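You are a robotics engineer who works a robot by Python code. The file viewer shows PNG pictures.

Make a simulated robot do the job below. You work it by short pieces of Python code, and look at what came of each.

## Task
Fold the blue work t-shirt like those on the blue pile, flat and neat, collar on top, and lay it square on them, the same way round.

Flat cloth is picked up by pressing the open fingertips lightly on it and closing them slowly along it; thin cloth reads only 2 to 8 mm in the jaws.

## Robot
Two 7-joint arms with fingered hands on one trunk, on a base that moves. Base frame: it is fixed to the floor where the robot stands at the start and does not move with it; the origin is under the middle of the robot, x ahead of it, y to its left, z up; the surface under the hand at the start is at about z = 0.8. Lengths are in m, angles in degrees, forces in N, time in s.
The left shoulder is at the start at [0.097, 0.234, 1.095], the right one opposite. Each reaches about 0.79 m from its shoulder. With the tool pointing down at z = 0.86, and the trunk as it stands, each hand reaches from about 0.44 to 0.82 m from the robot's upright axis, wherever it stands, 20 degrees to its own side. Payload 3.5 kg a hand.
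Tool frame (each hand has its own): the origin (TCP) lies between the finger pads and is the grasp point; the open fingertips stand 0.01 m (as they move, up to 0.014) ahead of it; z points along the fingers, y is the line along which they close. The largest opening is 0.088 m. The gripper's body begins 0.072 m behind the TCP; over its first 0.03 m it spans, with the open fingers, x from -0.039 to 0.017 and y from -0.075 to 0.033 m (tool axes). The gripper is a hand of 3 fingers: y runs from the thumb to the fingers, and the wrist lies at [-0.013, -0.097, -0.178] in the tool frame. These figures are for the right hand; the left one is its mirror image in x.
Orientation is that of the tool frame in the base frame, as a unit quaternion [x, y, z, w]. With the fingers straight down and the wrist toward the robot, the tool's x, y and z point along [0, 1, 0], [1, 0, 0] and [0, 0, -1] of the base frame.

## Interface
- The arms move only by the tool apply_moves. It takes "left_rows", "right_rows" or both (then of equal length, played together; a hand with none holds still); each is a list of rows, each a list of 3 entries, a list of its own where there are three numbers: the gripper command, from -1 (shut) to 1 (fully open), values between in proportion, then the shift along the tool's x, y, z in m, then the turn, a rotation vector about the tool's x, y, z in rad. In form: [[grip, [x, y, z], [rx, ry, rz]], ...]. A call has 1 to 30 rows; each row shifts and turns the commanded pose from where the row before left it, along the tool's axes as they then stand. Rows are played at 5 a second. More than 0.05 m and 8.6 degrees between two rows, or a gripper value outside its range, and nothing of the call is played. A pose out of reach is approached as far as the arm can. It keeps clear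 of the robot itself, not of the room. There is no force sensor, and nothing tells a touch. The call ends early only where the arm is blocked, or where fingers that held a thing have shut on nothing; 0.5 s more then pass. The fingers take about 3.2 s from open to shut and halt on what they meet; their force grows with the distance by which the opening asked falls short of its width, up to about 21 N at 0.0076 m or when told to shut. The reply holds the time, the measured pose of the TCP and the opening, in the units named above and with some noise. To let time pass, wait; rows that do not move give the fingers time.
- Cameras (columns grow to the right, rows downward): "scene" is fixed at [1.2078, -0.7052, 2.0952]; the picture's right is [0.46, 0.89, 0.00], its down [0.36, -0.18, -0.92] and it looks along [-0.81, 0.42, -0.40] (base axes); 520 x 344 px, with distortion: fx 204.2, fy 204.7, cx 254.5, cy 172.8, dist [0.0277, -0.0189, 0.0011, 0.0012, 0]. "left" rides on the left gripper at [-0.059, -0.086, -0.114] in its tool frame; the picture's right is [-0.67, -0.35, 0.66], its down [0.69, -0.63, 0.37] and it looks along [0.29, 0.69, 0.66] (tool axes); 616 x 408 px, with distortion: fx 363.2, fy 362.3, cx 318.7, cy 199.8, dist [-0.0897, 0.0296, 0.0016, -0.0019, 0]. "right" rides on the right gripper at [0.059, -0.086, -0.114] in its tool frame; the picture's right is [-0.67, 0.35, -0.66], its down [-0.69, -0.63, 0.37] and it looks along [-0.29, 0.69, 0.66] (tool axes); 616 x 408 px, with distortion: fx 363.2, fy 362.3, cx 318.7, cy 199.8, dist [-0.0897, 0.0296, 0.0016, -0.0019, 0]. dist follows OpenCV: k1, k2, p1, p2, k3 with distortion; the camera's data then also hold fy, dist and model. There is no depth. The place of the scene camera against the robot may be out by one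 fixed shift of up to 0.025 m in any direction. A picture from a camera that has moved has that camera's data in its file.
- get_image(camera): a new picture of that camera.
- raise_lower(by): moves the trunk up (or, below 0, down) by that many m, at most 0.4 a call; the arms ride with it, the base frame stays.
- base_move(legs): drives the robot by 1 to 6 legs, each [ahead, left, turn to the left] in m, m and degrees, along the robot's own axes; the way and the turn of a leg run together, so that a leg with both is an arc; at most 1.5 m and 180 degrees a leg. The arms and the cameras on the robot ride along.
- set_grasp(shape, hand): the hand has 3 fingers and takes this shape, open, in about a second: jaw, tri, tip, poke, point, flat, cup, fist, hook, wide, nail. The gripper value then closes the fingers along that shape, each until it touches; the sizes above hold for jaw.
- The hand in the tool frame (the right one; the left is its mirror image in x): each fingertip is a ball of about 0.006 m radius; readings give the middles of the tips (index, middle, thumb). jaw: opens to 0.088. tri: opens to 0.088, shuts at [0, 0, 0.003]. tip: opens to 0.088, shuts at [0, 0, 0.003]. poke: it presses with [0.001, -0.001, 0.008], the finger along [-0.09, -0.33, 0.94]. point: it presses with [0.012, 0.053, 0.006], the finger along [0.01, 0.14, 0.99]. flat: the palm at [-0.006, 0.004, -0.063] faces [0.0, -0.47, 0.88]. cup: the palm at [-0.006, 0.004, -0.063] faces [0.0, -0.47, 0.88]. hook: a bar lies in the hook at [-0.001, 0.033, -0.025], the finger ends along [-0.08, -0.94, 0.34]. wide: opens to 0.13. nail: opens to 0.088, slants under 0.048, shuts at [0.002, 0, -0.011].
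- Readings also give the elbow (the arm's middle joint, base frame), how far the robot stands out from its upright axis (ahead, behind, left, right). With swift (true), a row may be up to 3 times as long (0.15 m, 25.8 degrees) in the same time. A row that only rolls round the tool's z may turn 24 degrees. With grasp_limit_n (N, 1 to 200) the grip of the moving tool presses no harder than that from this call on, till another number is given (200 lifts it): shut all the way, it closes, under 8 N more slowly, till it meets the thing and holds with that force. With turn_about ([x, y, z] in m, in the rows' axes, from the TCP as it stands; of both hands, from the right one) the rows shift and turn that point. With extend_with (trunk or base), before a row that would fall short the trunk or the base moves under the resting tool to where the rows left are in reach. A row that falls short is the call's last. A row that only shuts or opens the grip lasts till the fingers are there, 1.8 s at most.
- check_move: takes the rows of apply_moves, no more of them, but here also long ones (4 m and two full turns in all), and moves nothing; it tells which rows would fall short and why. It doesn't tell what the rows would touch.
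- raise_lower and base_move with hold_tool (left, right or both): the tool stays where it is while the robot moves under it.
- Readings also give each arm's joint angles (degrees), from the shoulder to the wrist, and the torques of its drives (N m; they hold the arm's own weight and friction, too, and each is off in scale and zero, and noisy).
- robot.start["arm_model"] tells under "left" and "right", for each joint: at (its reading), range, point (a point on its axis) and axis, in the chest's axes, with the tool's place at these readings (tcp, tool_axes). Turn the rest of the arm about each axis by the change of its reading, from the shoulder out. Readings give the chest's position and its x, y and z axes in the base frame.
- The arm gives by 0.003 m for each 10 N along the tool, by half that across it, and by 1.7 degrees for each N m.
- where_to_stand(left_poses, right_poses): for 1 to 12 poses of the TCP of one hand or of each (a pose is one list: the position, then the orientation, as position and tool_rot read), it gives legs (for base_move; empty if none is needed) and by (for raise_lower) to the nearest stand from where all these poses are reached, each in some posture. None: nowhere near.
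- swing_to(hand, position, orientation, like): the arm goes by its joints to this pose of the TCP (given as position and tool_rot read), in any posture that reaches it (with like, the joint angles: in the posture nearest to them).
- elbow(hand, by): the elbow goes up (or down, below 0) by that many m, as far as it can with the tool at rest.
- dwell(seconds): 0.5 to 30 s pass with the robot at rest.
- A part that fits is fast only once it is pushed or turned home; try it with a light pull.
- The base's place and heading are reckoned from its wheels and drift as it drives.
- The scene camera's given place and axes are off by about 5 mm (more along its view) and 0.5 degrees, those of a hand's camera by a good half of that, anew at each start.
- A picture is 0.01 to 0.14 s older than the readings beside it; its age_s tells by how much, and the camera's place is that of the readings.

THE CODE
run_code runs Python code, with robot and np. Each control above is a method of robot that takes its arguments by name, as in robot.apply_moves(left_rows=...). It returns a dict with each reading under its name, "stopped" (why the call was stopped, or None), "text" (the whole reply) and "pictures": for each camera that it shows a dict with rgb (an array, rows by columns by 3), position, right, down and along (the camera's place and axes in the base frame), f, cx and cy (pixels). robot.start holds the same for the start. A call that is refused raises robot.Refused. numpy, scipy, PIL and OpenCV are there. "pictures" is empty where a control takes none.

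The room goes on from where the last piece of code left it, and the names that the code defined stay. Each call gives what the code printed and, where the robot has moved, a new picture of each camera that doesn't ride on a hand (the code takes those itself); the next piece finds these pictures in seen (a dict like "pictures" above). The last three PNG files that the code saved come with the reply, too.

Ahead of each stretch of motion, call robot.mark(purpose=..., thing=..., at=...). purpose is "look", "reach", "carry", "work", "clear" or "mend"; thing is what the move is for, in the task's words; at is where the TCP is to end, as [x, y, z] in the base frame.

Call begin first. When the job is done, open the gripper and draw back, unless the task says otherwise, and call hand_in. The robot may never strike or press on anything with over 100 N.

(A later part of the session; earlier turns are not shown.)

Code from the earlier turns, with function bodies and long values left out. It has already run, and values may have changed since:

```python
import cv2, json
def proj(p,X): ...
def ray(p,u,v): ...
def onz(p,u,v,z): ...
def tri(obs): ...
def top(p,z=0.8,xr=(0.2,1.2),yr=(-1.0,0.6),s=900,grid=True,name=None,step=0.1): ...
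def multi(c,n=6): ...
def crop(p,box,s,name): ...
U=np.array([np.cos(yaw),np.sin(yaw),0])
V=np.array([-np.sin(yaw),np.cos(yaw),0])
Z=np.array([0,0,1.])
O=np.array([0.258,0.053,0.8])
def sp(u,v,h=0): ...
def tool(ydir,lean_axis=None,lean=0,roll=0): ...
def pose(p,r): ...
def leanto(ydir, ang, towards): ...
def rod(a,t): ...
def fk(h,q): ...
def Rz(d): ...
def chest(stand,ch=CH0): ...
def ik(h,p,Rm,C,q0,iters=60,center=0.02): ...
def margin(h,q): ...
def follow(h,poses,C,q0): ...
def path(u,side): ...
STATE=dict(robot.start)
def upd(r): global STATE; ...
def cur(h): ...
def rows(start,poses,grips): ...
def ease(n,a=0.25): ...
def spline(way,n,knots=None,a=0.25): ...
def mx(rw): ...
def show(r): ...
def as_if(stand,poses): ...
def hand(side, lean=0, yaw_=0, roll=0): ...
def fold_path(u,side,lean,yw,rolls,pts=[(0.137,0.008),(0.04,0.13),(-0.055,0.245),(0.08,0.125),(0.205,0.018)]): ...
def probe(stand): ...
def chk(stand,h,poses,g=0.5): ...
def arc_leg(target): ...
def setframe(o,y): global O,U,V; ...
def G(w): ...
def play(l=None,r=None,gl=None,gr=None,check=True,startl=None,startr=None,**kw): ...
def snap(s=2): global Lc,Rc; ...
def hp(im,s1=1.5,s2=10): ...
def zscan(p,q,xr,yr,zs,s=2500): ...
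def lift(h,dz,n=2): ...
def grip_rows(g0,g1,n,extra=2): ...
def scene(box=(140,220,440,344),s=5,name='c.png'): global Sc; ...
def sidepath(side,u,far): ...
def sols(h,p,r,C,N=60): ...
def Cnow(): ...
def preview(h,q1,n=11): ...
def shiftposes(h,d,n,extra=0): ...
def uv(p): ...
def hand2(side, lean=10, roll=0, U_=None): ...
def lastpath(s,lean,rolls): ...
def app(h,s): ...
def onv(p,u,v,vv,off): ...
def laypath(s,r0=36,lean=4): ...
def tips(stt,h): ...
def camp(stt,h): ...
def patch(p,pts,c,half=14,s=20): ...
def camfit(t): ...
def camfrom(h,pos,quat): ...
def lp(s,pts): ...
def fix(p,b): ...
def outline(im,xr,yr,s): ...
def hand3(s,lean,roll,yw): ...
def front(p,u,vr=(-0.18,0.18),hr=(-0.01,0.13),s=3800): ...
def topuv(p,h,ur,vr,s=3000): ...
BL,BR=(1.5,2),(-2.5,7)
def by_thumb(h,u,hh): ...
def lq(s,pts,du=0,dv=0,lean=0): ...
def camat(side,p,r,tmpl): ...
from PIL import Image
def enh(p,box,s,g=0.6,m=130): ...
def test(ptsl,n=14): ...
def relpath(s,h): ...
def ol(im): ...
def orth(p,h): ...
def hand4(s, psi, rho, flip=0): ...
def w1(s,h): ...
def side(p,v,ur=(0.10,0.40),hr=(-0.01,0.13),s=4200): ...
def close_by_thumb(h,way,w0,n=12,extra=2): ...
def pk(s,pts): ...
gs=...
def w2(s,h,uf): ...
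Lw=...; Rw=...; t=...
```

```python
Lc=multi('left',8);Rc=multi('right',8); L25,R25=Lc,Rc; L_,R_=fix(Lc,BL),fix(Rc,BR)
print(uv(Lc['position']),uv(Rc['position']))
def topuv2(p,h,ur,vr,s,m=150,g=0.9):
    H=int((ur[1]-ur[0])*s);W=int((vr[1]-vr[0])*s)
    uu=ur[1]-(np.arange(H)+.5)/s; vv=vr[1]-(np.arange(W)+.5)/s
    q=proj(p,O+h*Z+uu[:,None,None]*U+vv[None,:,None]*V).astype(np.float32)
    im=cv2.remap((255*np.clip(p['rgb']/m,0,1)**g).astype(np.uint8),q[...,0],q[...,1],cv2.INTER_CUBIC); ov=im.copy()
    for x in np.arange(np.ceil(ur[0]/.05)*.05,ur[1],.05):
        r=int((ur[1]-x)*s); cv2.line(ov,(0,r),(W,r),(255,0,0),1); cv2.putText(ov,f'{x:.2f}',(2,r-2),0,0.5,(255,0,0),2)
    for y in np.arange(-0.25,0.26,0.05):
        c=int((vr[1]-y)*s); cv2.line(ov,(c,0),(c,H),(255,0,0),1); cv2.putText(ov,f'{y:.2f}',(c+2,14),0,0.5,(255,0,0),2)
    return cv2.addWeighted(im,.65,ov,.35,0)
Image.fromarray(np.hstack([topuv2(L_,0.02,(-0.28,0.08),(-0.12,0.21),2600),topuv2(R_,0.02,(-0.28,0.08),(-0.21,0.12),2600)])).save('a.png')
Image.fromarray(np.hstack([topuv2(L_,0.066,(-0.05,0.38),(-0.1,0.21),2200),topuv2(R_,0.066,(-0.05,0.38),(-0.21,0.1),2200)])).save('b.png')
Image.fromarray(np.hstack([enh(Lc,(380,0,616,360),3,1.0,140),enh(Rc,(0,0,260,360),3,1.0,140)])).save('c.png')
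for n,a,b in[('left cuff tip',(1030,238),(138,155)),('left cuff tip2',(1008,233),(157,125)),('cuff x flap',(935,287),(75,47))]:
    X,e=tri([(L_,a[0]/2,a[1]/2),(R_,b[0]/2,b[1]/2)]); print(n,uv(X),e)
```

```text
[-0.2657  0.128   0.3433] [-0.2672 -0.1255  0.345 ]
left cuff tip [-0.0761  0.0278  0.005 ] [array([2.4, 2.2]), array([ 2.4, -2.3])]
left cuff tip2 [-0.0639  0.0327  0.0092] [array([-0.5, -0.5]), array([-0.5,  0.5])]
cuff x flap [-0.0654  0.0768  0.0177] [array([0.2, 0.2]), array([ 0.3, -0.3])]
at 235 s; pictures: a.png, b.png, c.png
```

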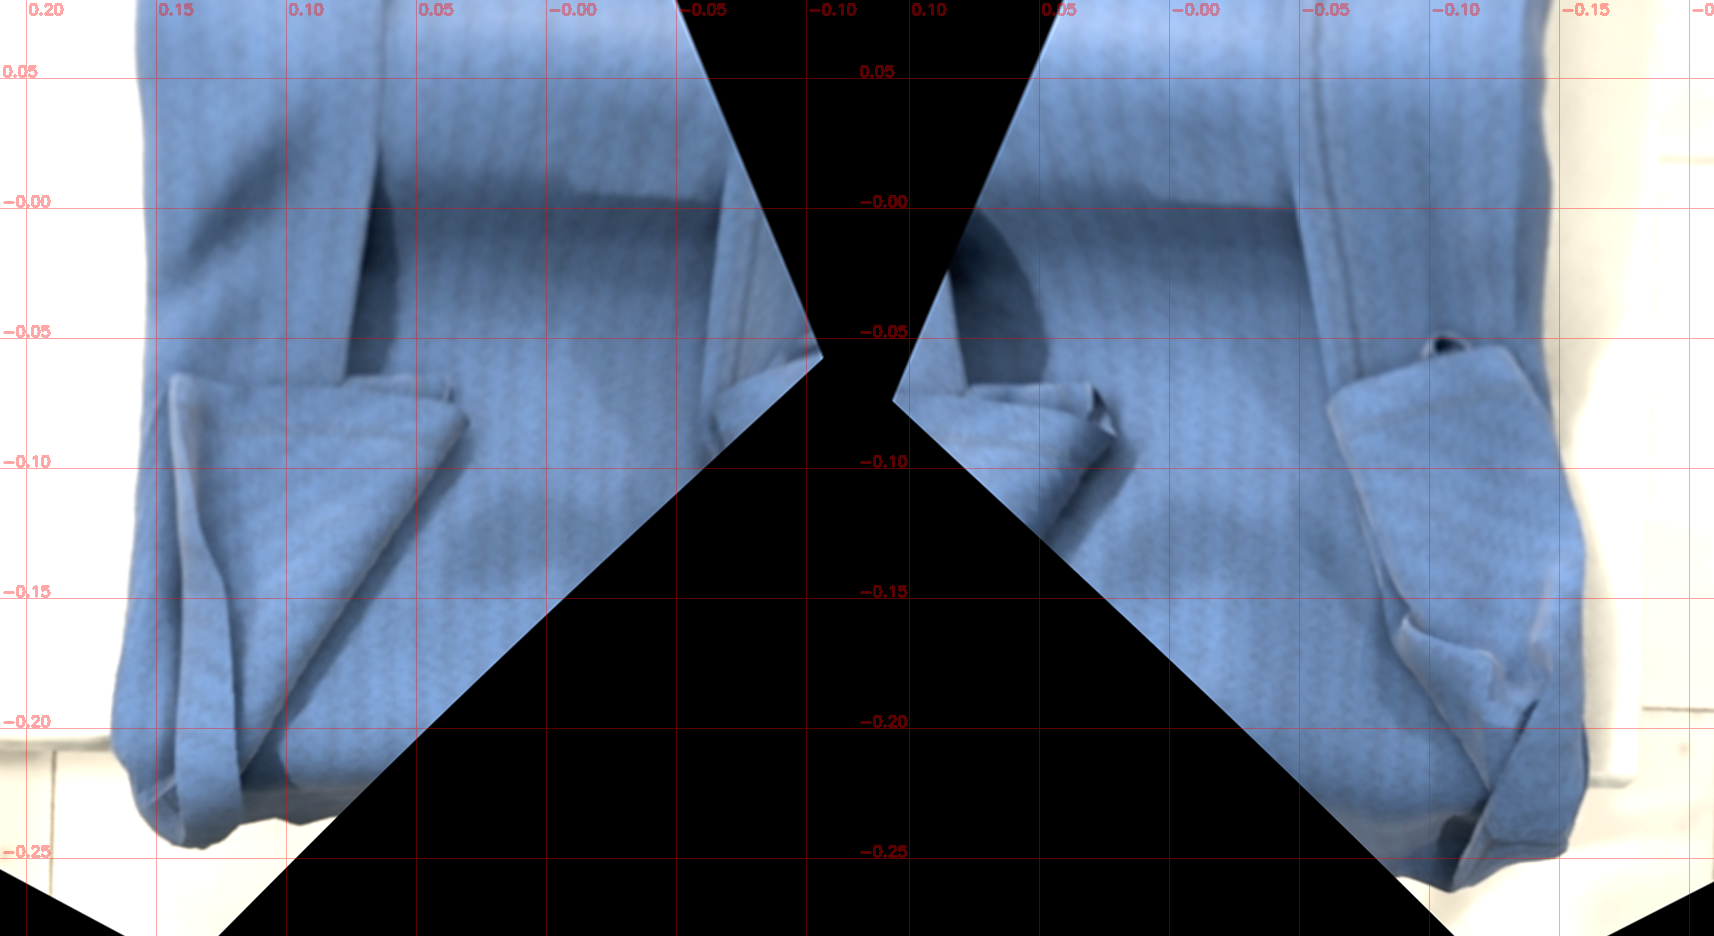

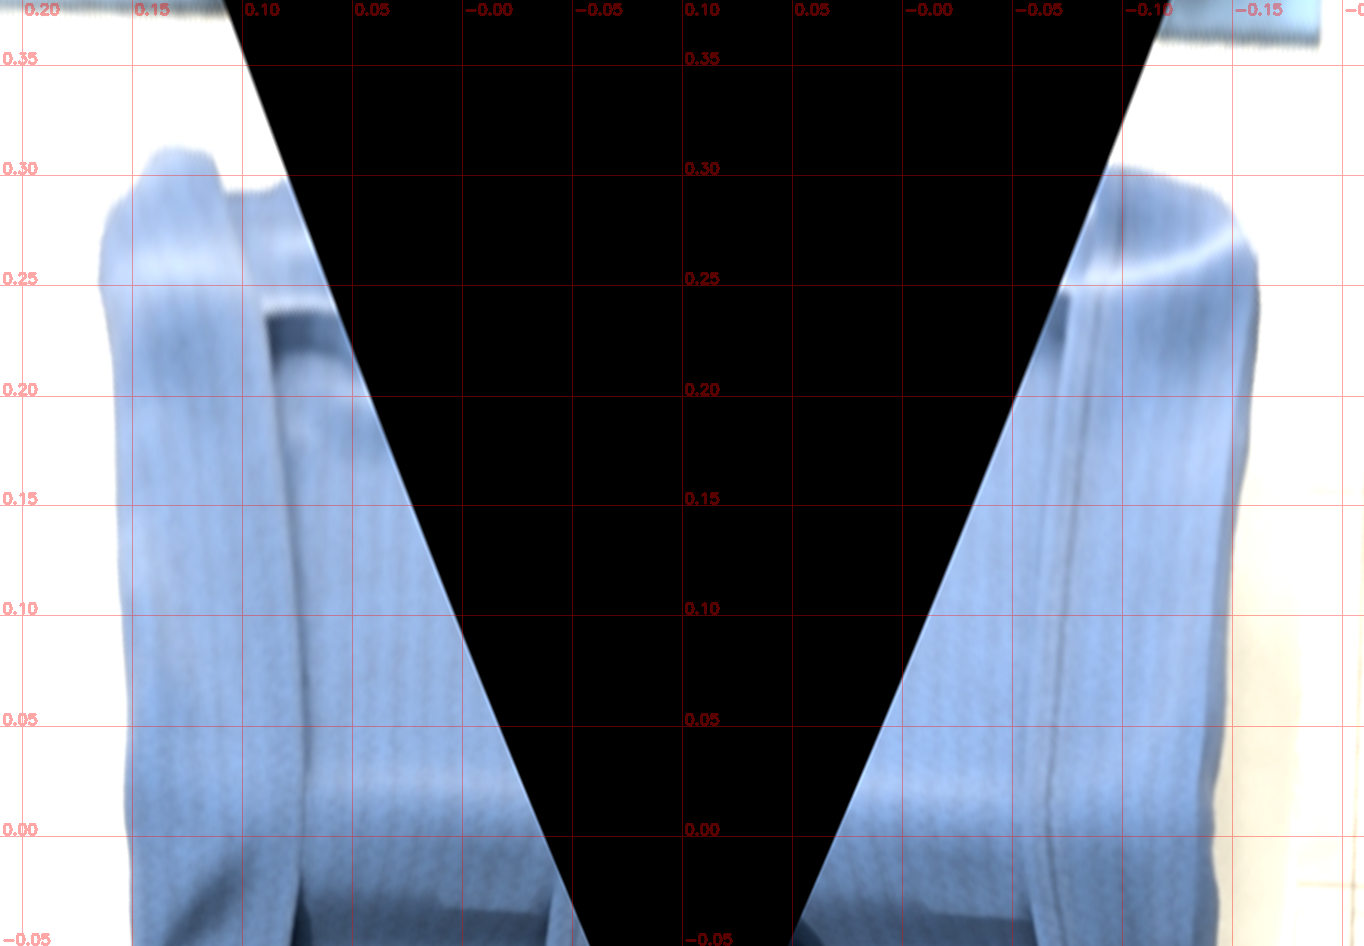

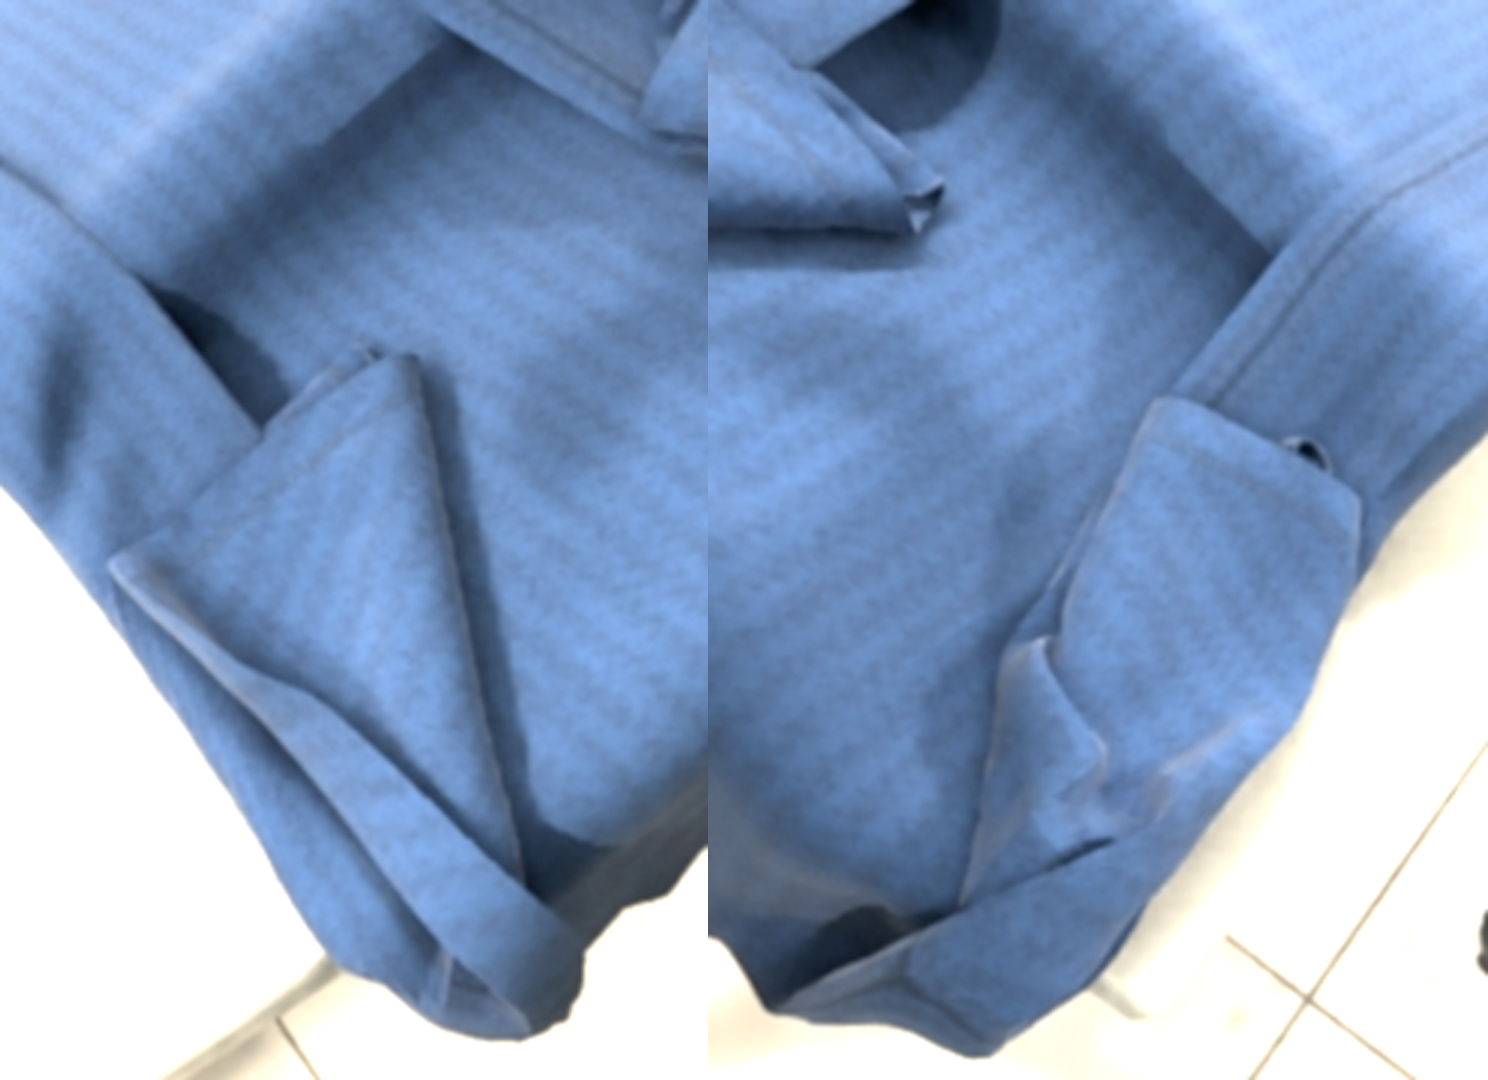

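```python
PS2,RH2=15,25
def w3(s,h,e): return spline([cur(h),(sp(-0.13,s*0.19,0.15),hand4(s,50,12)),(sp(*e),hand4(s,PS2,RH2))],14)
Lw=w3(1,'left',(-0.085,0.165,0.075));Rw=w3(-1,'right',(-0.08,-0.16,0.075))
robot.mark(purpose='mend',thing='blue work t-shirt',at=[float(x) for x in Lw[-1][0]])
r=play(Lw,Rw,G(0.04),G(0.04))
Lc=multi('left',8);Rc=multi('right',8); L26,R26=Lc,Rc
print(uv(Lc['position']),uv(Rc['position']))
Image.fromarray(enh(Lc,(216,0,616,408),3,0.9,150)).save('a.png'); Image.fromarray(enh(Rc,(0,0,400,408),3,0.9,150)).save('b.png')
```

```text
{'left_rows': (np.float64(0.0177), np.float64(7.0)), 'right_rows': (np.float64(0.0185), np.float64(7.0))}
stopped None t 238.0 base [-0.2947, -0.6636, -4.9] chest [-0.2565, -0.6677, 1.0896]
left [0.3079, -0.5478, 0.8754] [0.972, 0.088, 0.02, 0.218] w 0.039 q [48.7, 22.1, 11.5, 81.6, 111.4, -112.4, -20.1] tq [11.44, 3.99, 1.7, 6.25, 0.27, 0.46, 0.0] elb [0.026, -0.371, 0.878]
right [0.2863, -0.8685, 0.8748] [0.161, 0.962, 0.218, 0.036] w 0.039 q [50.2, 28.1, 0.6, 78.8, 114.3, -100.8, -25.3] tq [13.52, 4.68, 1.9, 4.67, 0.51, 0.4, 0.09] elb [-0.028, -1.0321, 0.894]
["left joints allow a turn about the tool's z of: [90.0, -150.0]", "right joints allow a turn about the tool's z of: [160.0, -200.0]"]
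[-0.1734  0.2695  0.1413] [-0.1692 -0.2673  0.1421]
at 238 s; pictures: scene, a.png, b.png
```

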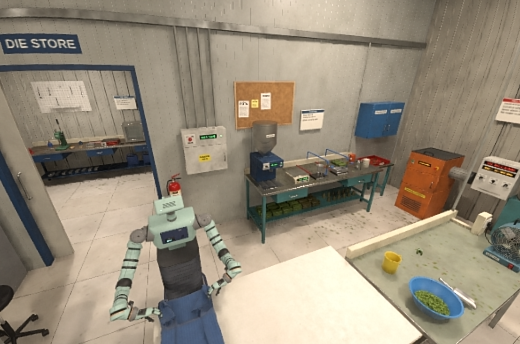

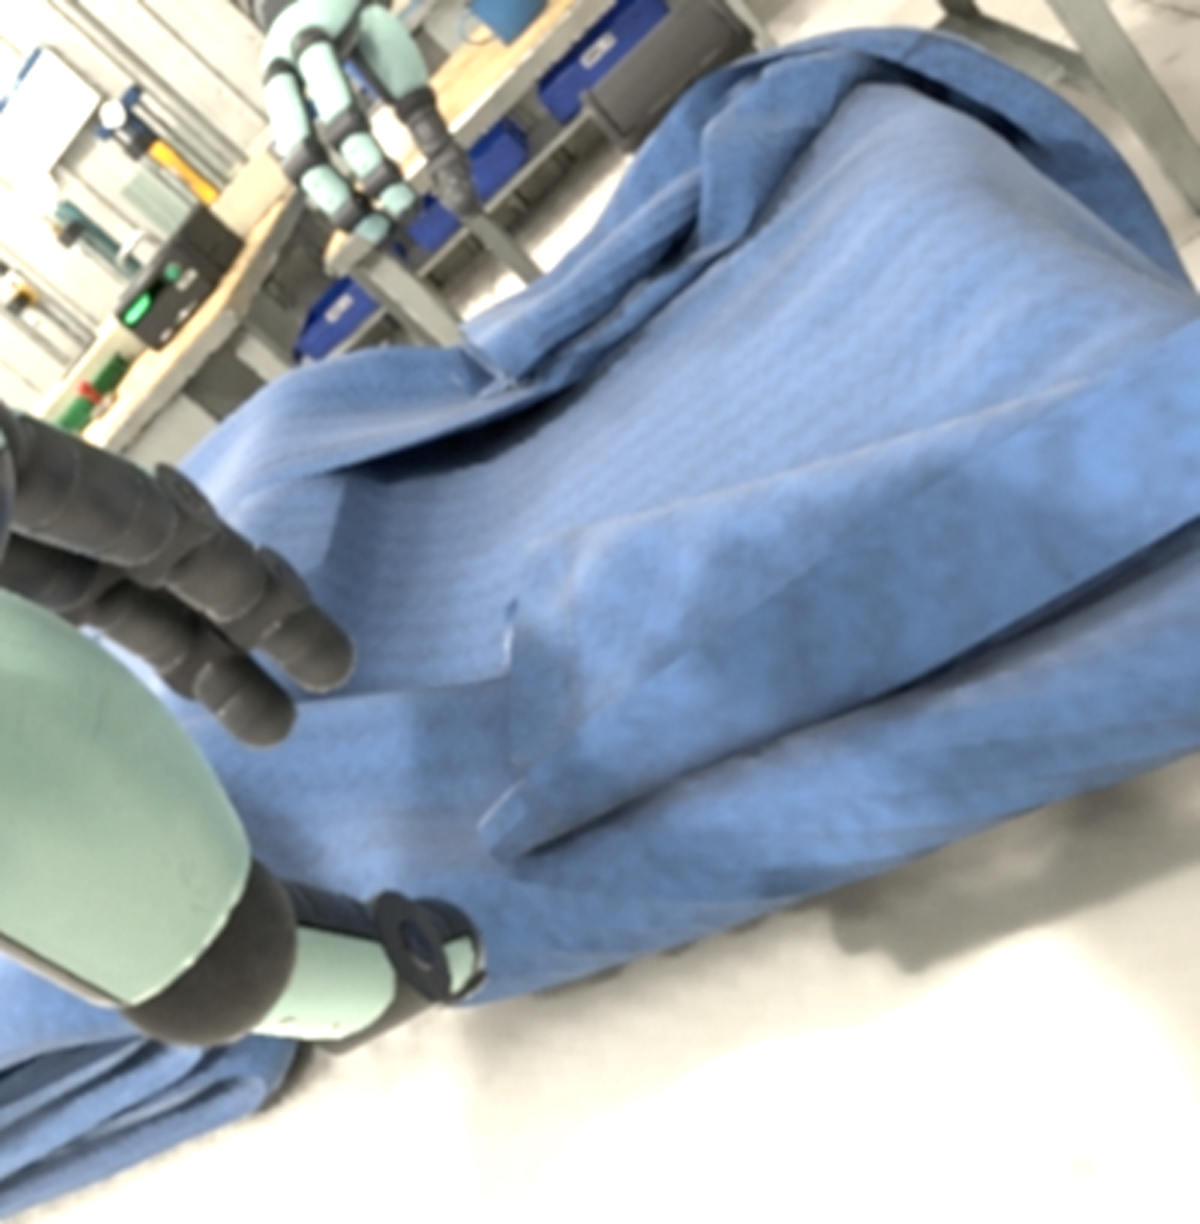

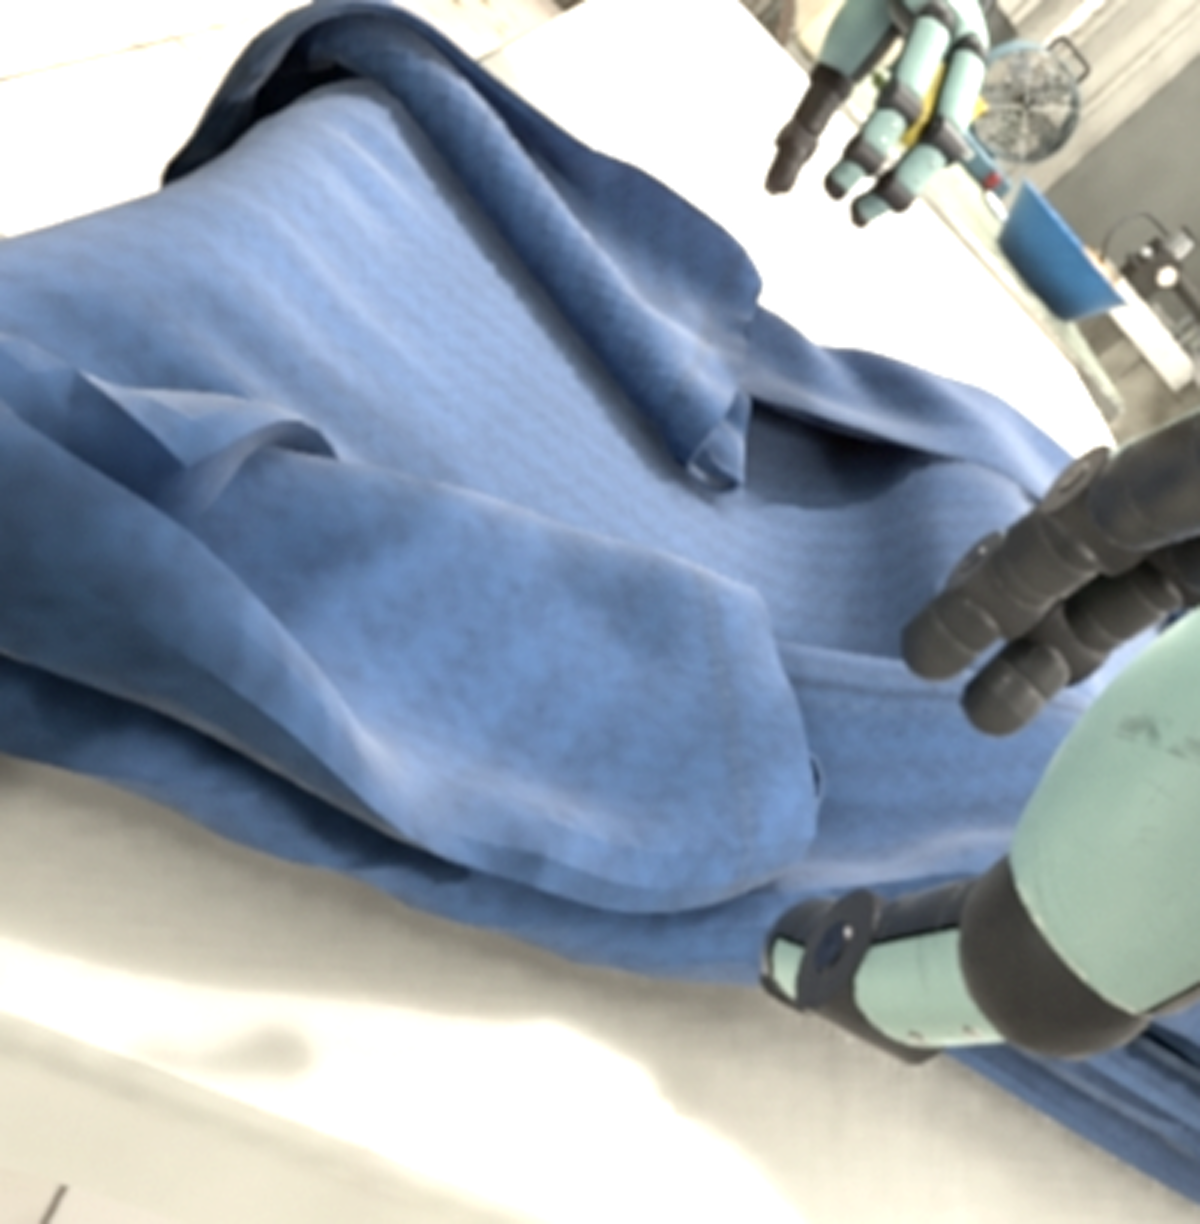

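```python
a5,b5,a6,b6=fix(L25,BL),fix(R25,BR),fix(L26,BL),fix(R26,BR)
def T3(n,obs):
    X,e=tri(obs); print(n,uv(X),[x.tolist() for x in e])
T3('L tip',[(a5,836/2,378/2),(a6,216+480/3,825/3),(b6,761/3,288/3)])
T3('L tip (2 views)',[(a5,836/2,378/2),(a6,216+480/3,825/3)])
T3('L inner corner',[(a5,1030/2,238/2),(b5,138/2,155/2),(b6,688/3,465/3)])
T3('R outer corner',[(b5,433/2,330/2),(b6,815/3,835/3)])
T3('R outer corner+L',[(b5,433/2,330/2),(b6,815/3,835/3),(a6,216+462/3,326/3)])
T3('R inner corner',[(b5,302/2,266/2),(b6,757/3,592/3)])
T3('R loop',[(b5,396/2,294/2),(b6,822/3,775/3)])
T3('R crumple',[(b5,222/2,427/2),(b6,290/3,422/3)])
Image.fromarray(np.vstack([side(a6,0.143,ur=(-0.22,0.02),hr=(-0.01,0.09),s=5000),side(b6,-0.143,ur=(-0.22,0.02),hr=(-0.01,0.09),s=5000)])).save('a.png')
Image.fromarray(np.hstack([topuv2(a5,0.035,(-0.2,0.0),(0.02,0.2),4000),topuv2(b5,0.035,(-0.2,0.0),(-0.2,-0.02),4000)])).save('b.png')
```

```text
L tip [-0.0753  0.1387  0.0336] [[2.1, -2.8], [6.0, 6.4], [2.3, -2.3]]
L tip (2 views) [-0.0796  0.1419  0.0413] [[-0.9, -0.6], [2.0, -0.6]]
L inner corner [-0.0771  0.0278  0.0051] [[3.0, 2.7], [1.5, -1.9], [1.7, 0.6]]
R outer corner [-0.0607 -0.1283  0.0335] [[0.9, -0.6], [-1.9, -0.4]]
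R outer corner+L [-0.0604 -0.1282  0.0337] [[1.1, -0.9], [-1.2, -0.5], [0.6, -0.1]]
R inner corner [-0.0783 -0.0648  0.032 ] [[3.2, -2.4], [-5.2, -1.5]]
R loop [-0.0539 -0.1033  0.0277] [[2.0, -1.3], [-3.7, -1.0]]
R crumple [-0.1647 -0.0928  0.0234] [[-2.9, 4.8], [9.7, 2.3]]
at 238 s; pictures: a.png, b.png
```

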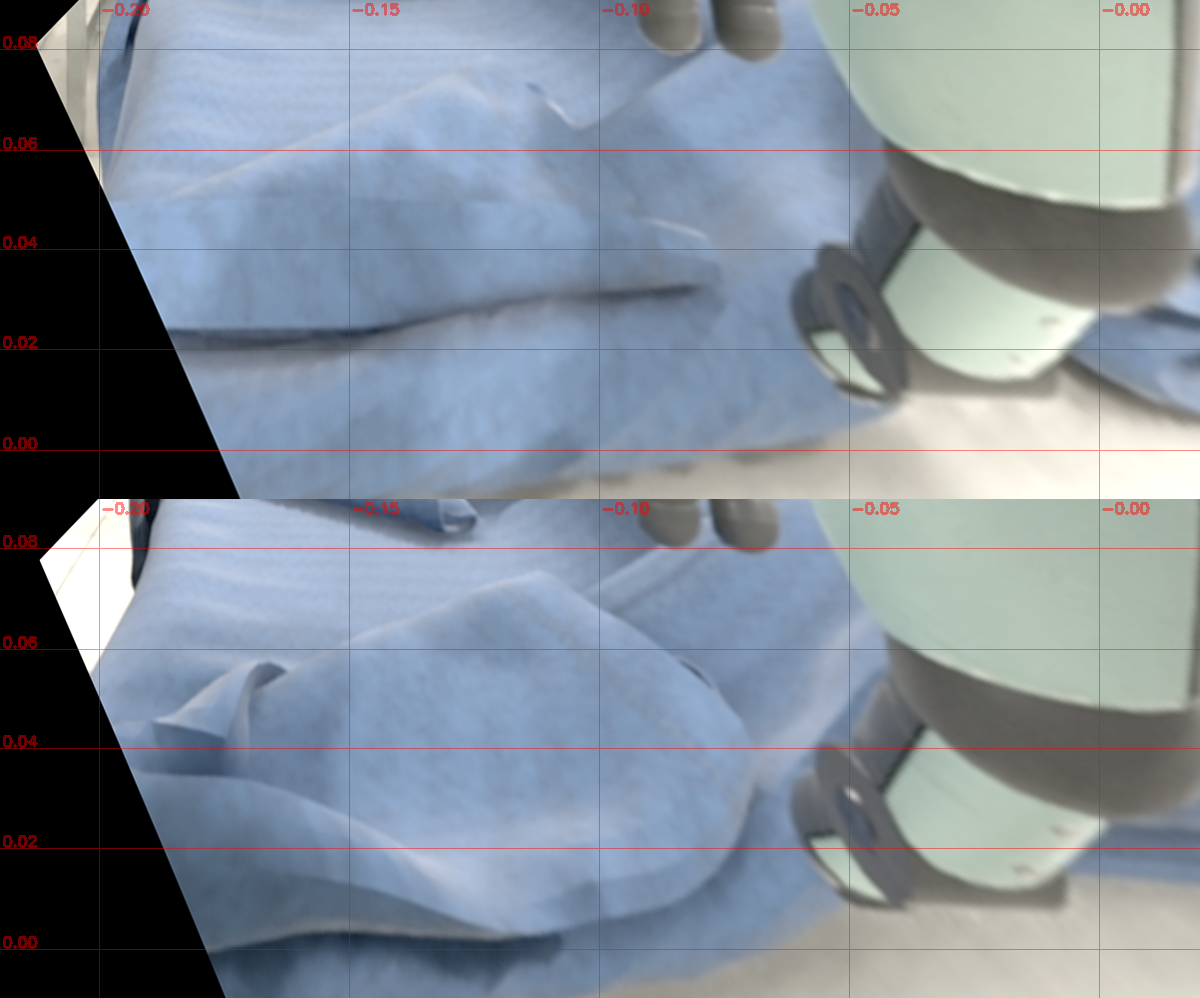

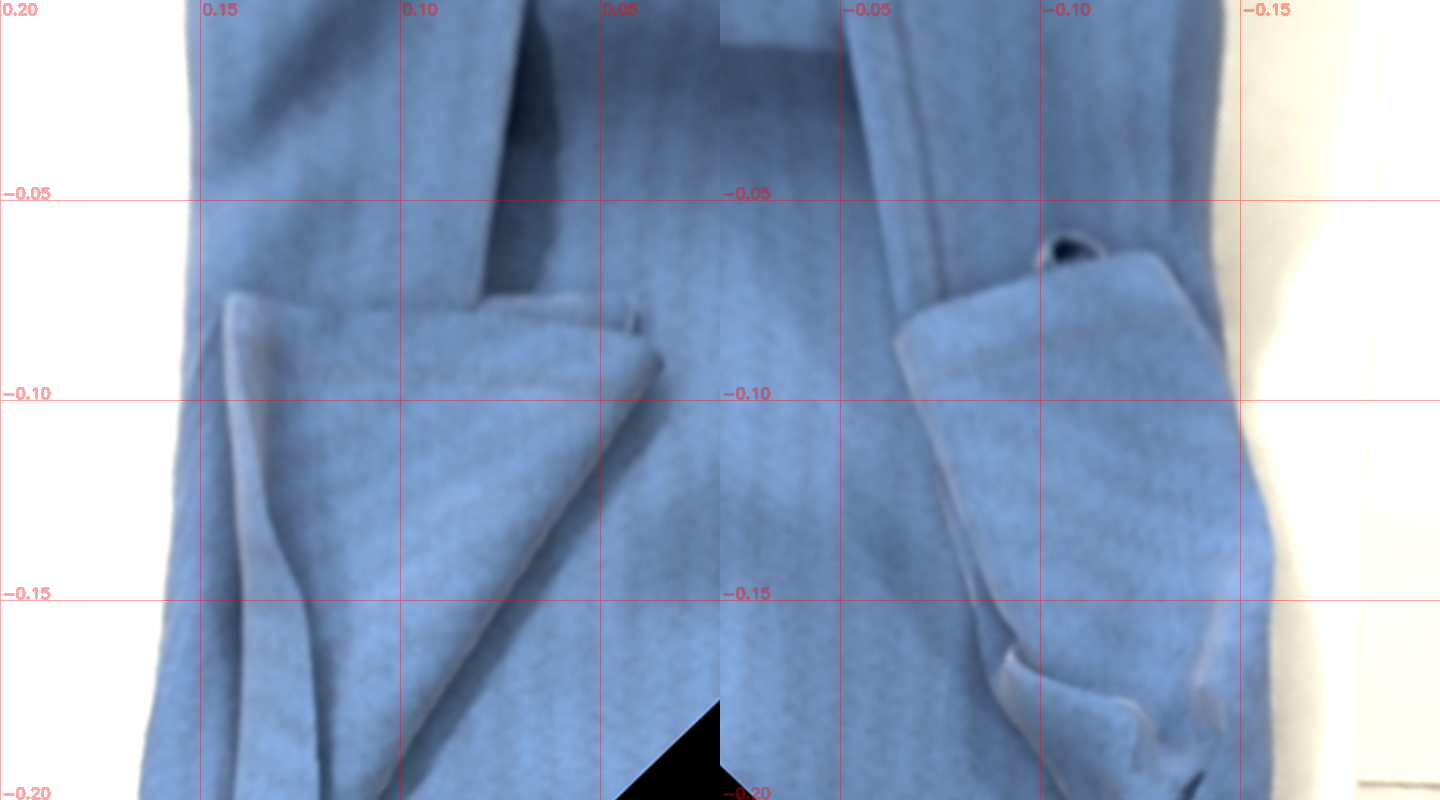

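```python
RL,RR=hand4(1,8,5),hand4(-1,20,9)
Lw=spline([cur('left'),(sp(-0.094,0.137,0.058),hand4(1,10,10)),(sp(-0.096,0.132,0.0365),RL)],9)
Rw=spline([cur('right'),(sp(-0.078,-0.131,0.056),hand4(-1,18,13)),(sp(-0.077,-0.127,0.033),RR)],9)
robot.mark(purpose='mend',thing='blue work t-shirt',at=[float(x) for x in Lw[-1][0]])
r=play(Lw,Rw,G(0.043),G(0.046))
for h in('left','right'): print(h,[uv(t) for t in tips(STATE,h)])
Lc=multi('left',6);Rc=multi('right',6); L27,R27=Lc,Rc
Image.fromarray(enh(Lc,(250,130,616,400),4,0.9,150)).save('a.png'); Image.fromarray(enh(Rc,(0,130,380,400),4,0.9,150)).save('b.png')
```

```text
{'left_rows': (np.float64(0.0109), np.float64(2.9)), 'right_rows': (np.float64(0.0113), np.float64(2.4))}
stopped None t 240.1 base [-0.2947, -0.6636, -4.9] chest [-0.2565, -0.6678, 1.0897]
left [0.2934, -0.5767, 0.8367] [0.998, 0.031, 0.001, 0.046] w 0.0424 q [53.2, 22.1, -1.9, 80.3, 104.3, -119.8, -13.5] tq [12.22, 3.14, 2.61, 5.63, 0.25, 0.4, -0.08] elb [0.043, -0.386, 0.893]
right [0.2924, -0.838, 0.8328] [0.213, 0.974, 0.076, 0.017] w 0.045 q [52.8, 25.6, -9.2, 80.8, 96.3, -99.3, -13.5] tq [13.27, 3.13, 2.2, 4.39, 0.41, 0.36, 0.14] elb [-0.015, -1.013, 0.897]
["left joints allow a turn about the tool's z of: [100.0, -140.0]", "right joints allow a turn about the tool's z of: [140.0, -70.0]"]
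left [array([-0.0985,  0.1049,  0.0365]), array([-0.0843,  0.1068,  0.0352]), array([-0.1012,  0.1599,  0.0323])]
right [array([-0.0711, -0.0984,  0.0345]), array([-0.0577, -0.1035,  0.0351]), array([-0.0854, -0.1548,  0.0255])]
at 240 s; pictures: scene, a.png, b.png
```

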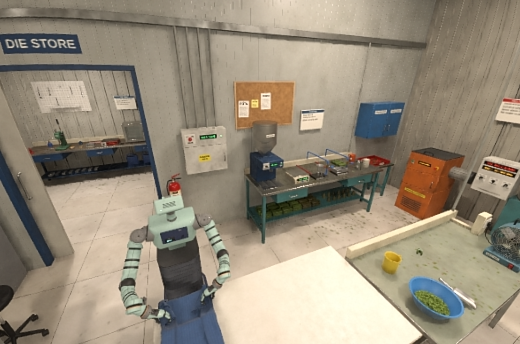

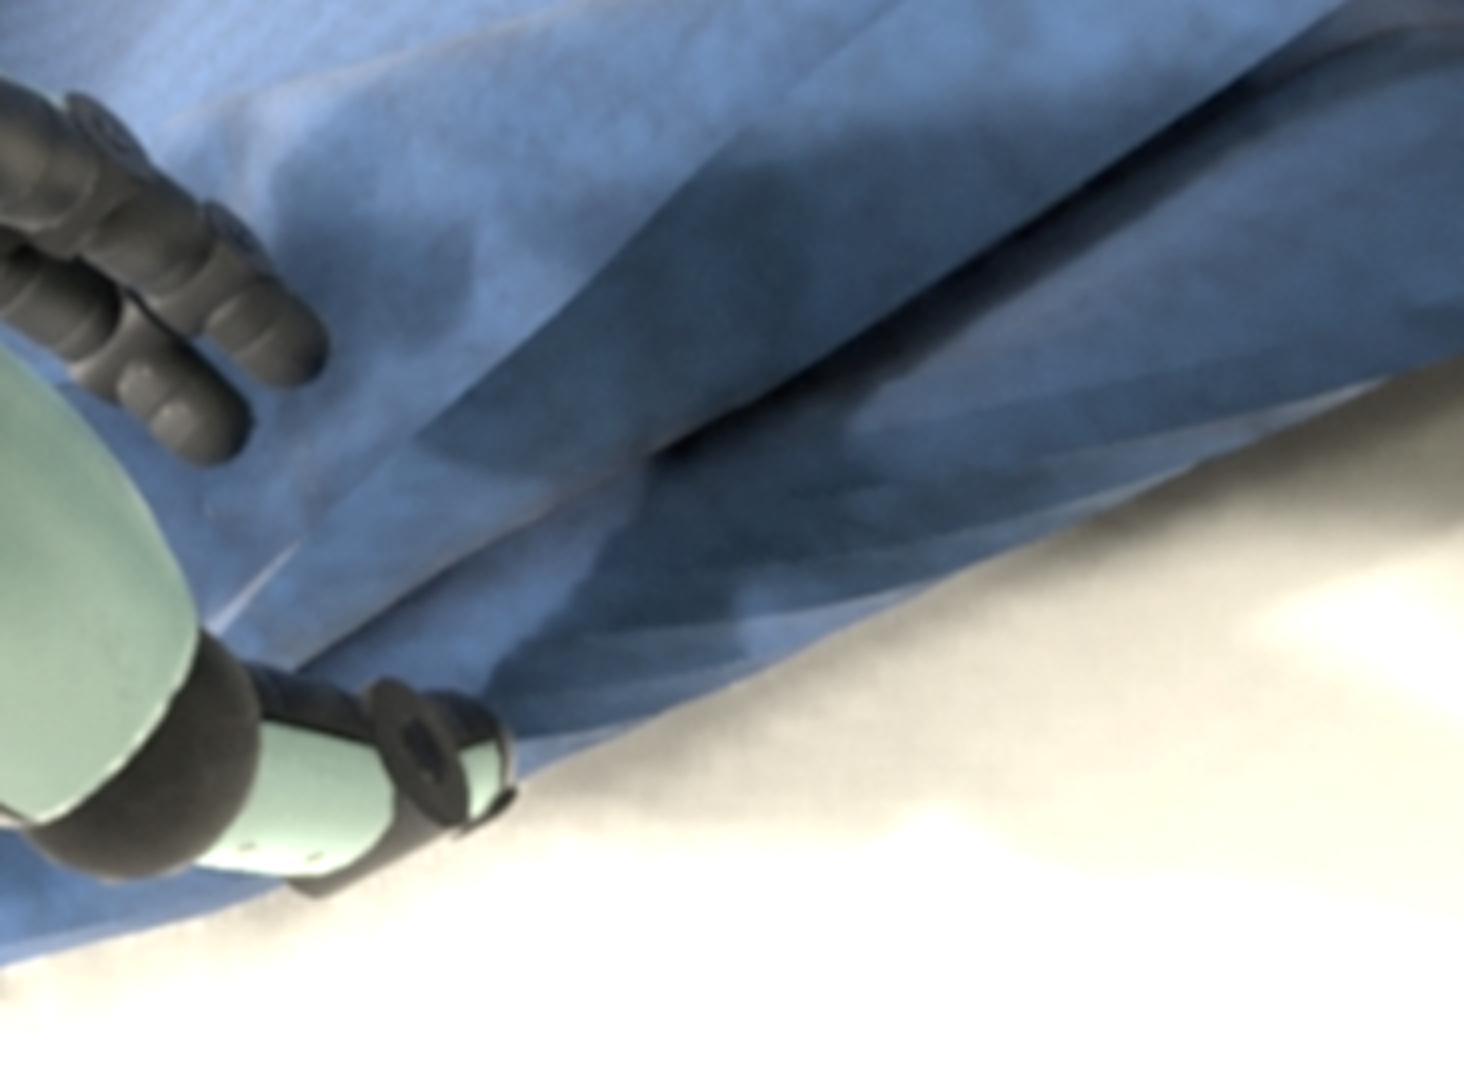

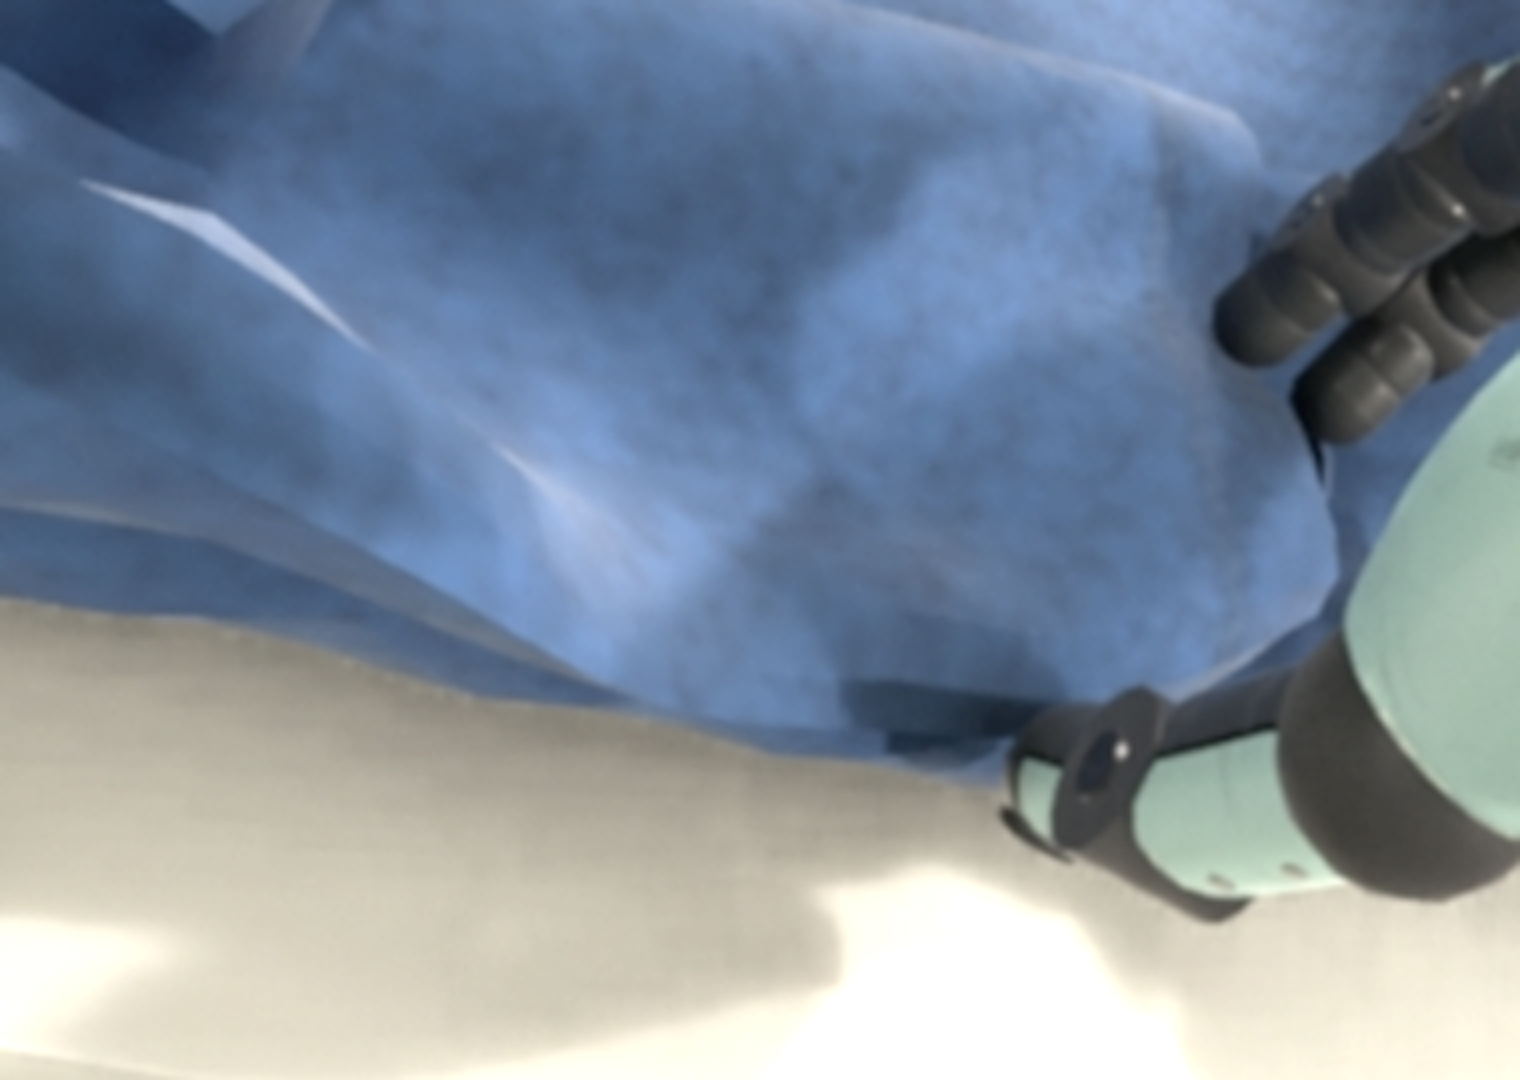

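```python
pl_,rl_=cur('left'); pr_,rr_=cur('right')
Lw=[];Rw=[];gl_=[];gr_=[]
for i in range(1,15):
    a=min(1,i/2); t=np.clip((i-2)/9,0,1)
    Lw.append((pl_+a*(-0.003*Z-0.002*U)+t*(-0.003*V+0.001*Z),rl_)); gl_.append(G(0.043*(1-t)))
    Rw.append((pr_+a*(-0.011*U-0.002*Z)+t*(0.003*V+0.001*Z),rr_)); gr_.append(G(0.045*(1-t)))
for k in(0.08,0.25,0.5,0.75,0.92,1):
    Lw.append((Lw[13][0]+k*(0.04*Z-0.018*V-0.01*U),rl_)); Rw.append((Rw[13][0]+k*(0.04*Z+0.015*V-0.01*U),rr_)); gl_.append(-1); gr_.append(-1)
robot.mark(purpose='mend',thing='blue work t-shirt',at=[float(x) for x in Lw[-1][0]])
r=play(Lw,Rw,gl_,gr_,grasp_limit_n=14)
print(STATE['left_fingertips'],STATE['right_fingertips'])
snap()
```

```text
{'left_rows': (np.float64(0.0112), np.float64(0.0)), 'right_rows': (np.float64(0.011), np.float64(0.0))}
stopped None t 247.1 base [-0.2947, -0.6636, -4.9] chest [-0.2565, -0.6677, 1.0897]
left [0.28, -0.597, 0.8747] [0.998, 0.03, 0.001, 0.046] w 0.0044 q [55.6, 23.2, -4.6, 85.9, 108.1, -121.8, -4.3] tq [12.23, 3.17, 3.34, 5.1, 0.18, 0.4, -0.03] elb [0.052, -0.385, 0.904]
right [0.2729, -0.8179, 0.8722] [0.214, 0.974, 0.075, 0.018] w 0.0055 q [53.9, 28.0, -11.8, 89.5, 98.9, -101.6, -2.9] tq [12.65, 2.96, 2.87, 3.74, 0.47, 0.33, 0.02] elb [-0.012, -1.022, 0.905]
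["left joints allow a turn about the tool's z of: [70.0, -140.0]", "right joints allow a turn about the tool's z of: [140.0, -100.0]"]
[[-0.0067, 0.0063, 0.0032], [0.0094, 0.0054, 0.0007], [0.0001, -0.0041, 0.0005]] [[0.0064, 0.0077, 0.0028], [-0.0098, 0.0092, 0.0023], [0.0013, -0.0044, 0.0011]]
at 247 s; pictures: scene, a.png, b.png
```

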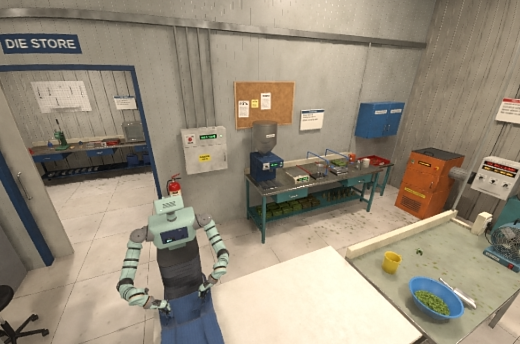

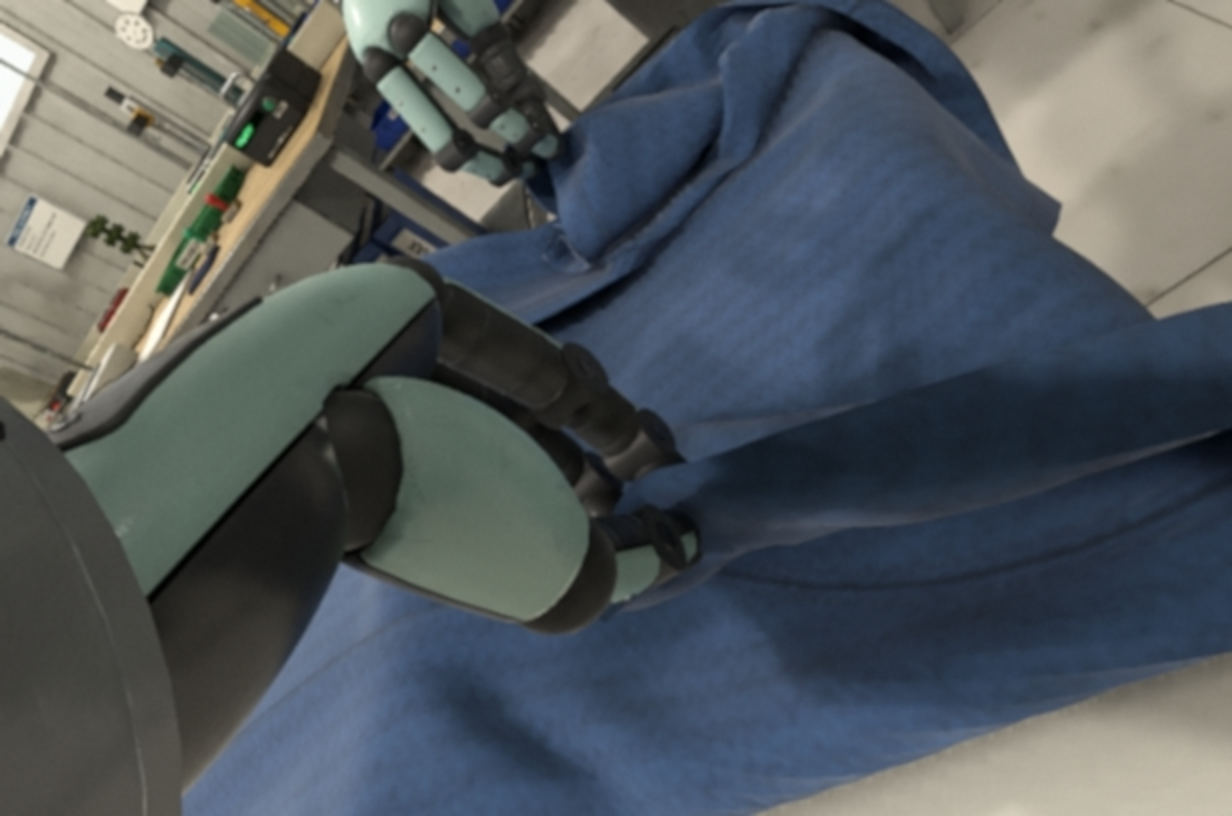

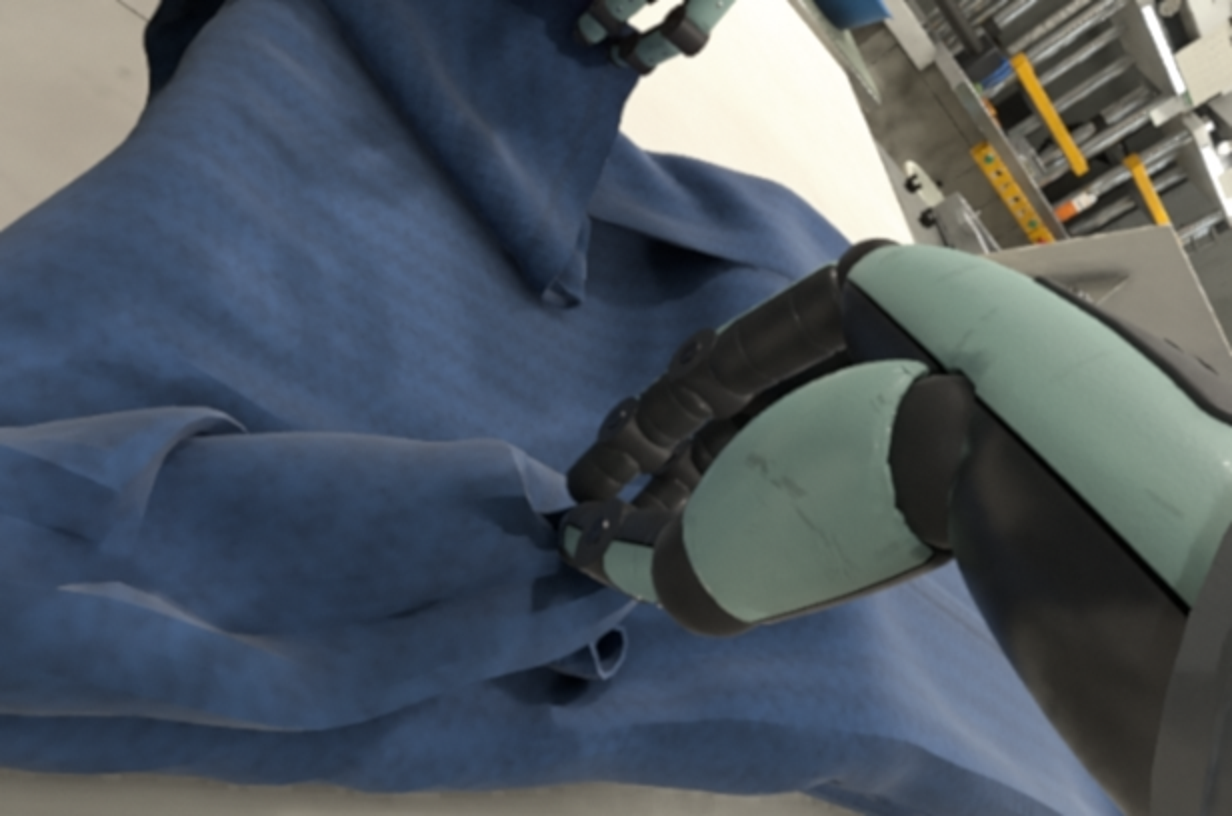

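```python
Lw=spline([cur('left'),(sp(-0.125,0.06,0.105),hand4(1,5,5)),(sp(-0.148,-0.005,0.085),hand4(1,0,5)),(sp(-0.158,-0.045,0.042),hand4(1,0,5))],15)
Rw=spline([cur('right'),(sp(-0.094,-0.128,0.07),hand4(-1,15,22))],8); Rw+= [Rw[-1]]*7
robot.mark(purpose='mend',thing='blue work t-shirt',at=[float(x) for x in Lw[-1][0]])
r=play(Lw,Rw,-1,-1)
snap(); scene((140,275,240,344),12)
```

```text
{'left_rows': (np.float64(0.0166), np.float64(1.1)), 'right_rows': (np.float64(0.0029), np.float64(2.1))}
stopped None t 250.5 base [-0.2947, -0.6636, -4.9] chest [-0.2568, -0.6682, 1.0899]
left [0.2173, -0.7489, 0.8413] [0.998, -0.04, -0.003, 0.042] w 0.0044 q [58.7, 12.9, -23.7, 85.6, 95.8, -105.2, -5.5] tq [12.42, 1.17, 3.61, 5.71, 0.29, 0.41, -0.06] elb [0.052, -0.45, 0.897]
right [0.2749, -0.8379, 0.8695] [0.168, 0.967, 0.187, 0.031] w 0.0055 q [49.2, 25.9, -2.4, 84.8, 108.2, -99.8, -19.2] tq [13.17, 3.69, 2.14, 4.35, 0.62, 0.38, 0.1] elb [-0.03, -1.021, 0.886]
["left joints allow a turn about the tool's z of: [90.0, -110.0]", "right joints allow a turn about the tool's z of: [140.0, -210.0]"]
at 251 s; pictures: scene, a.png, b.png, c.png
```

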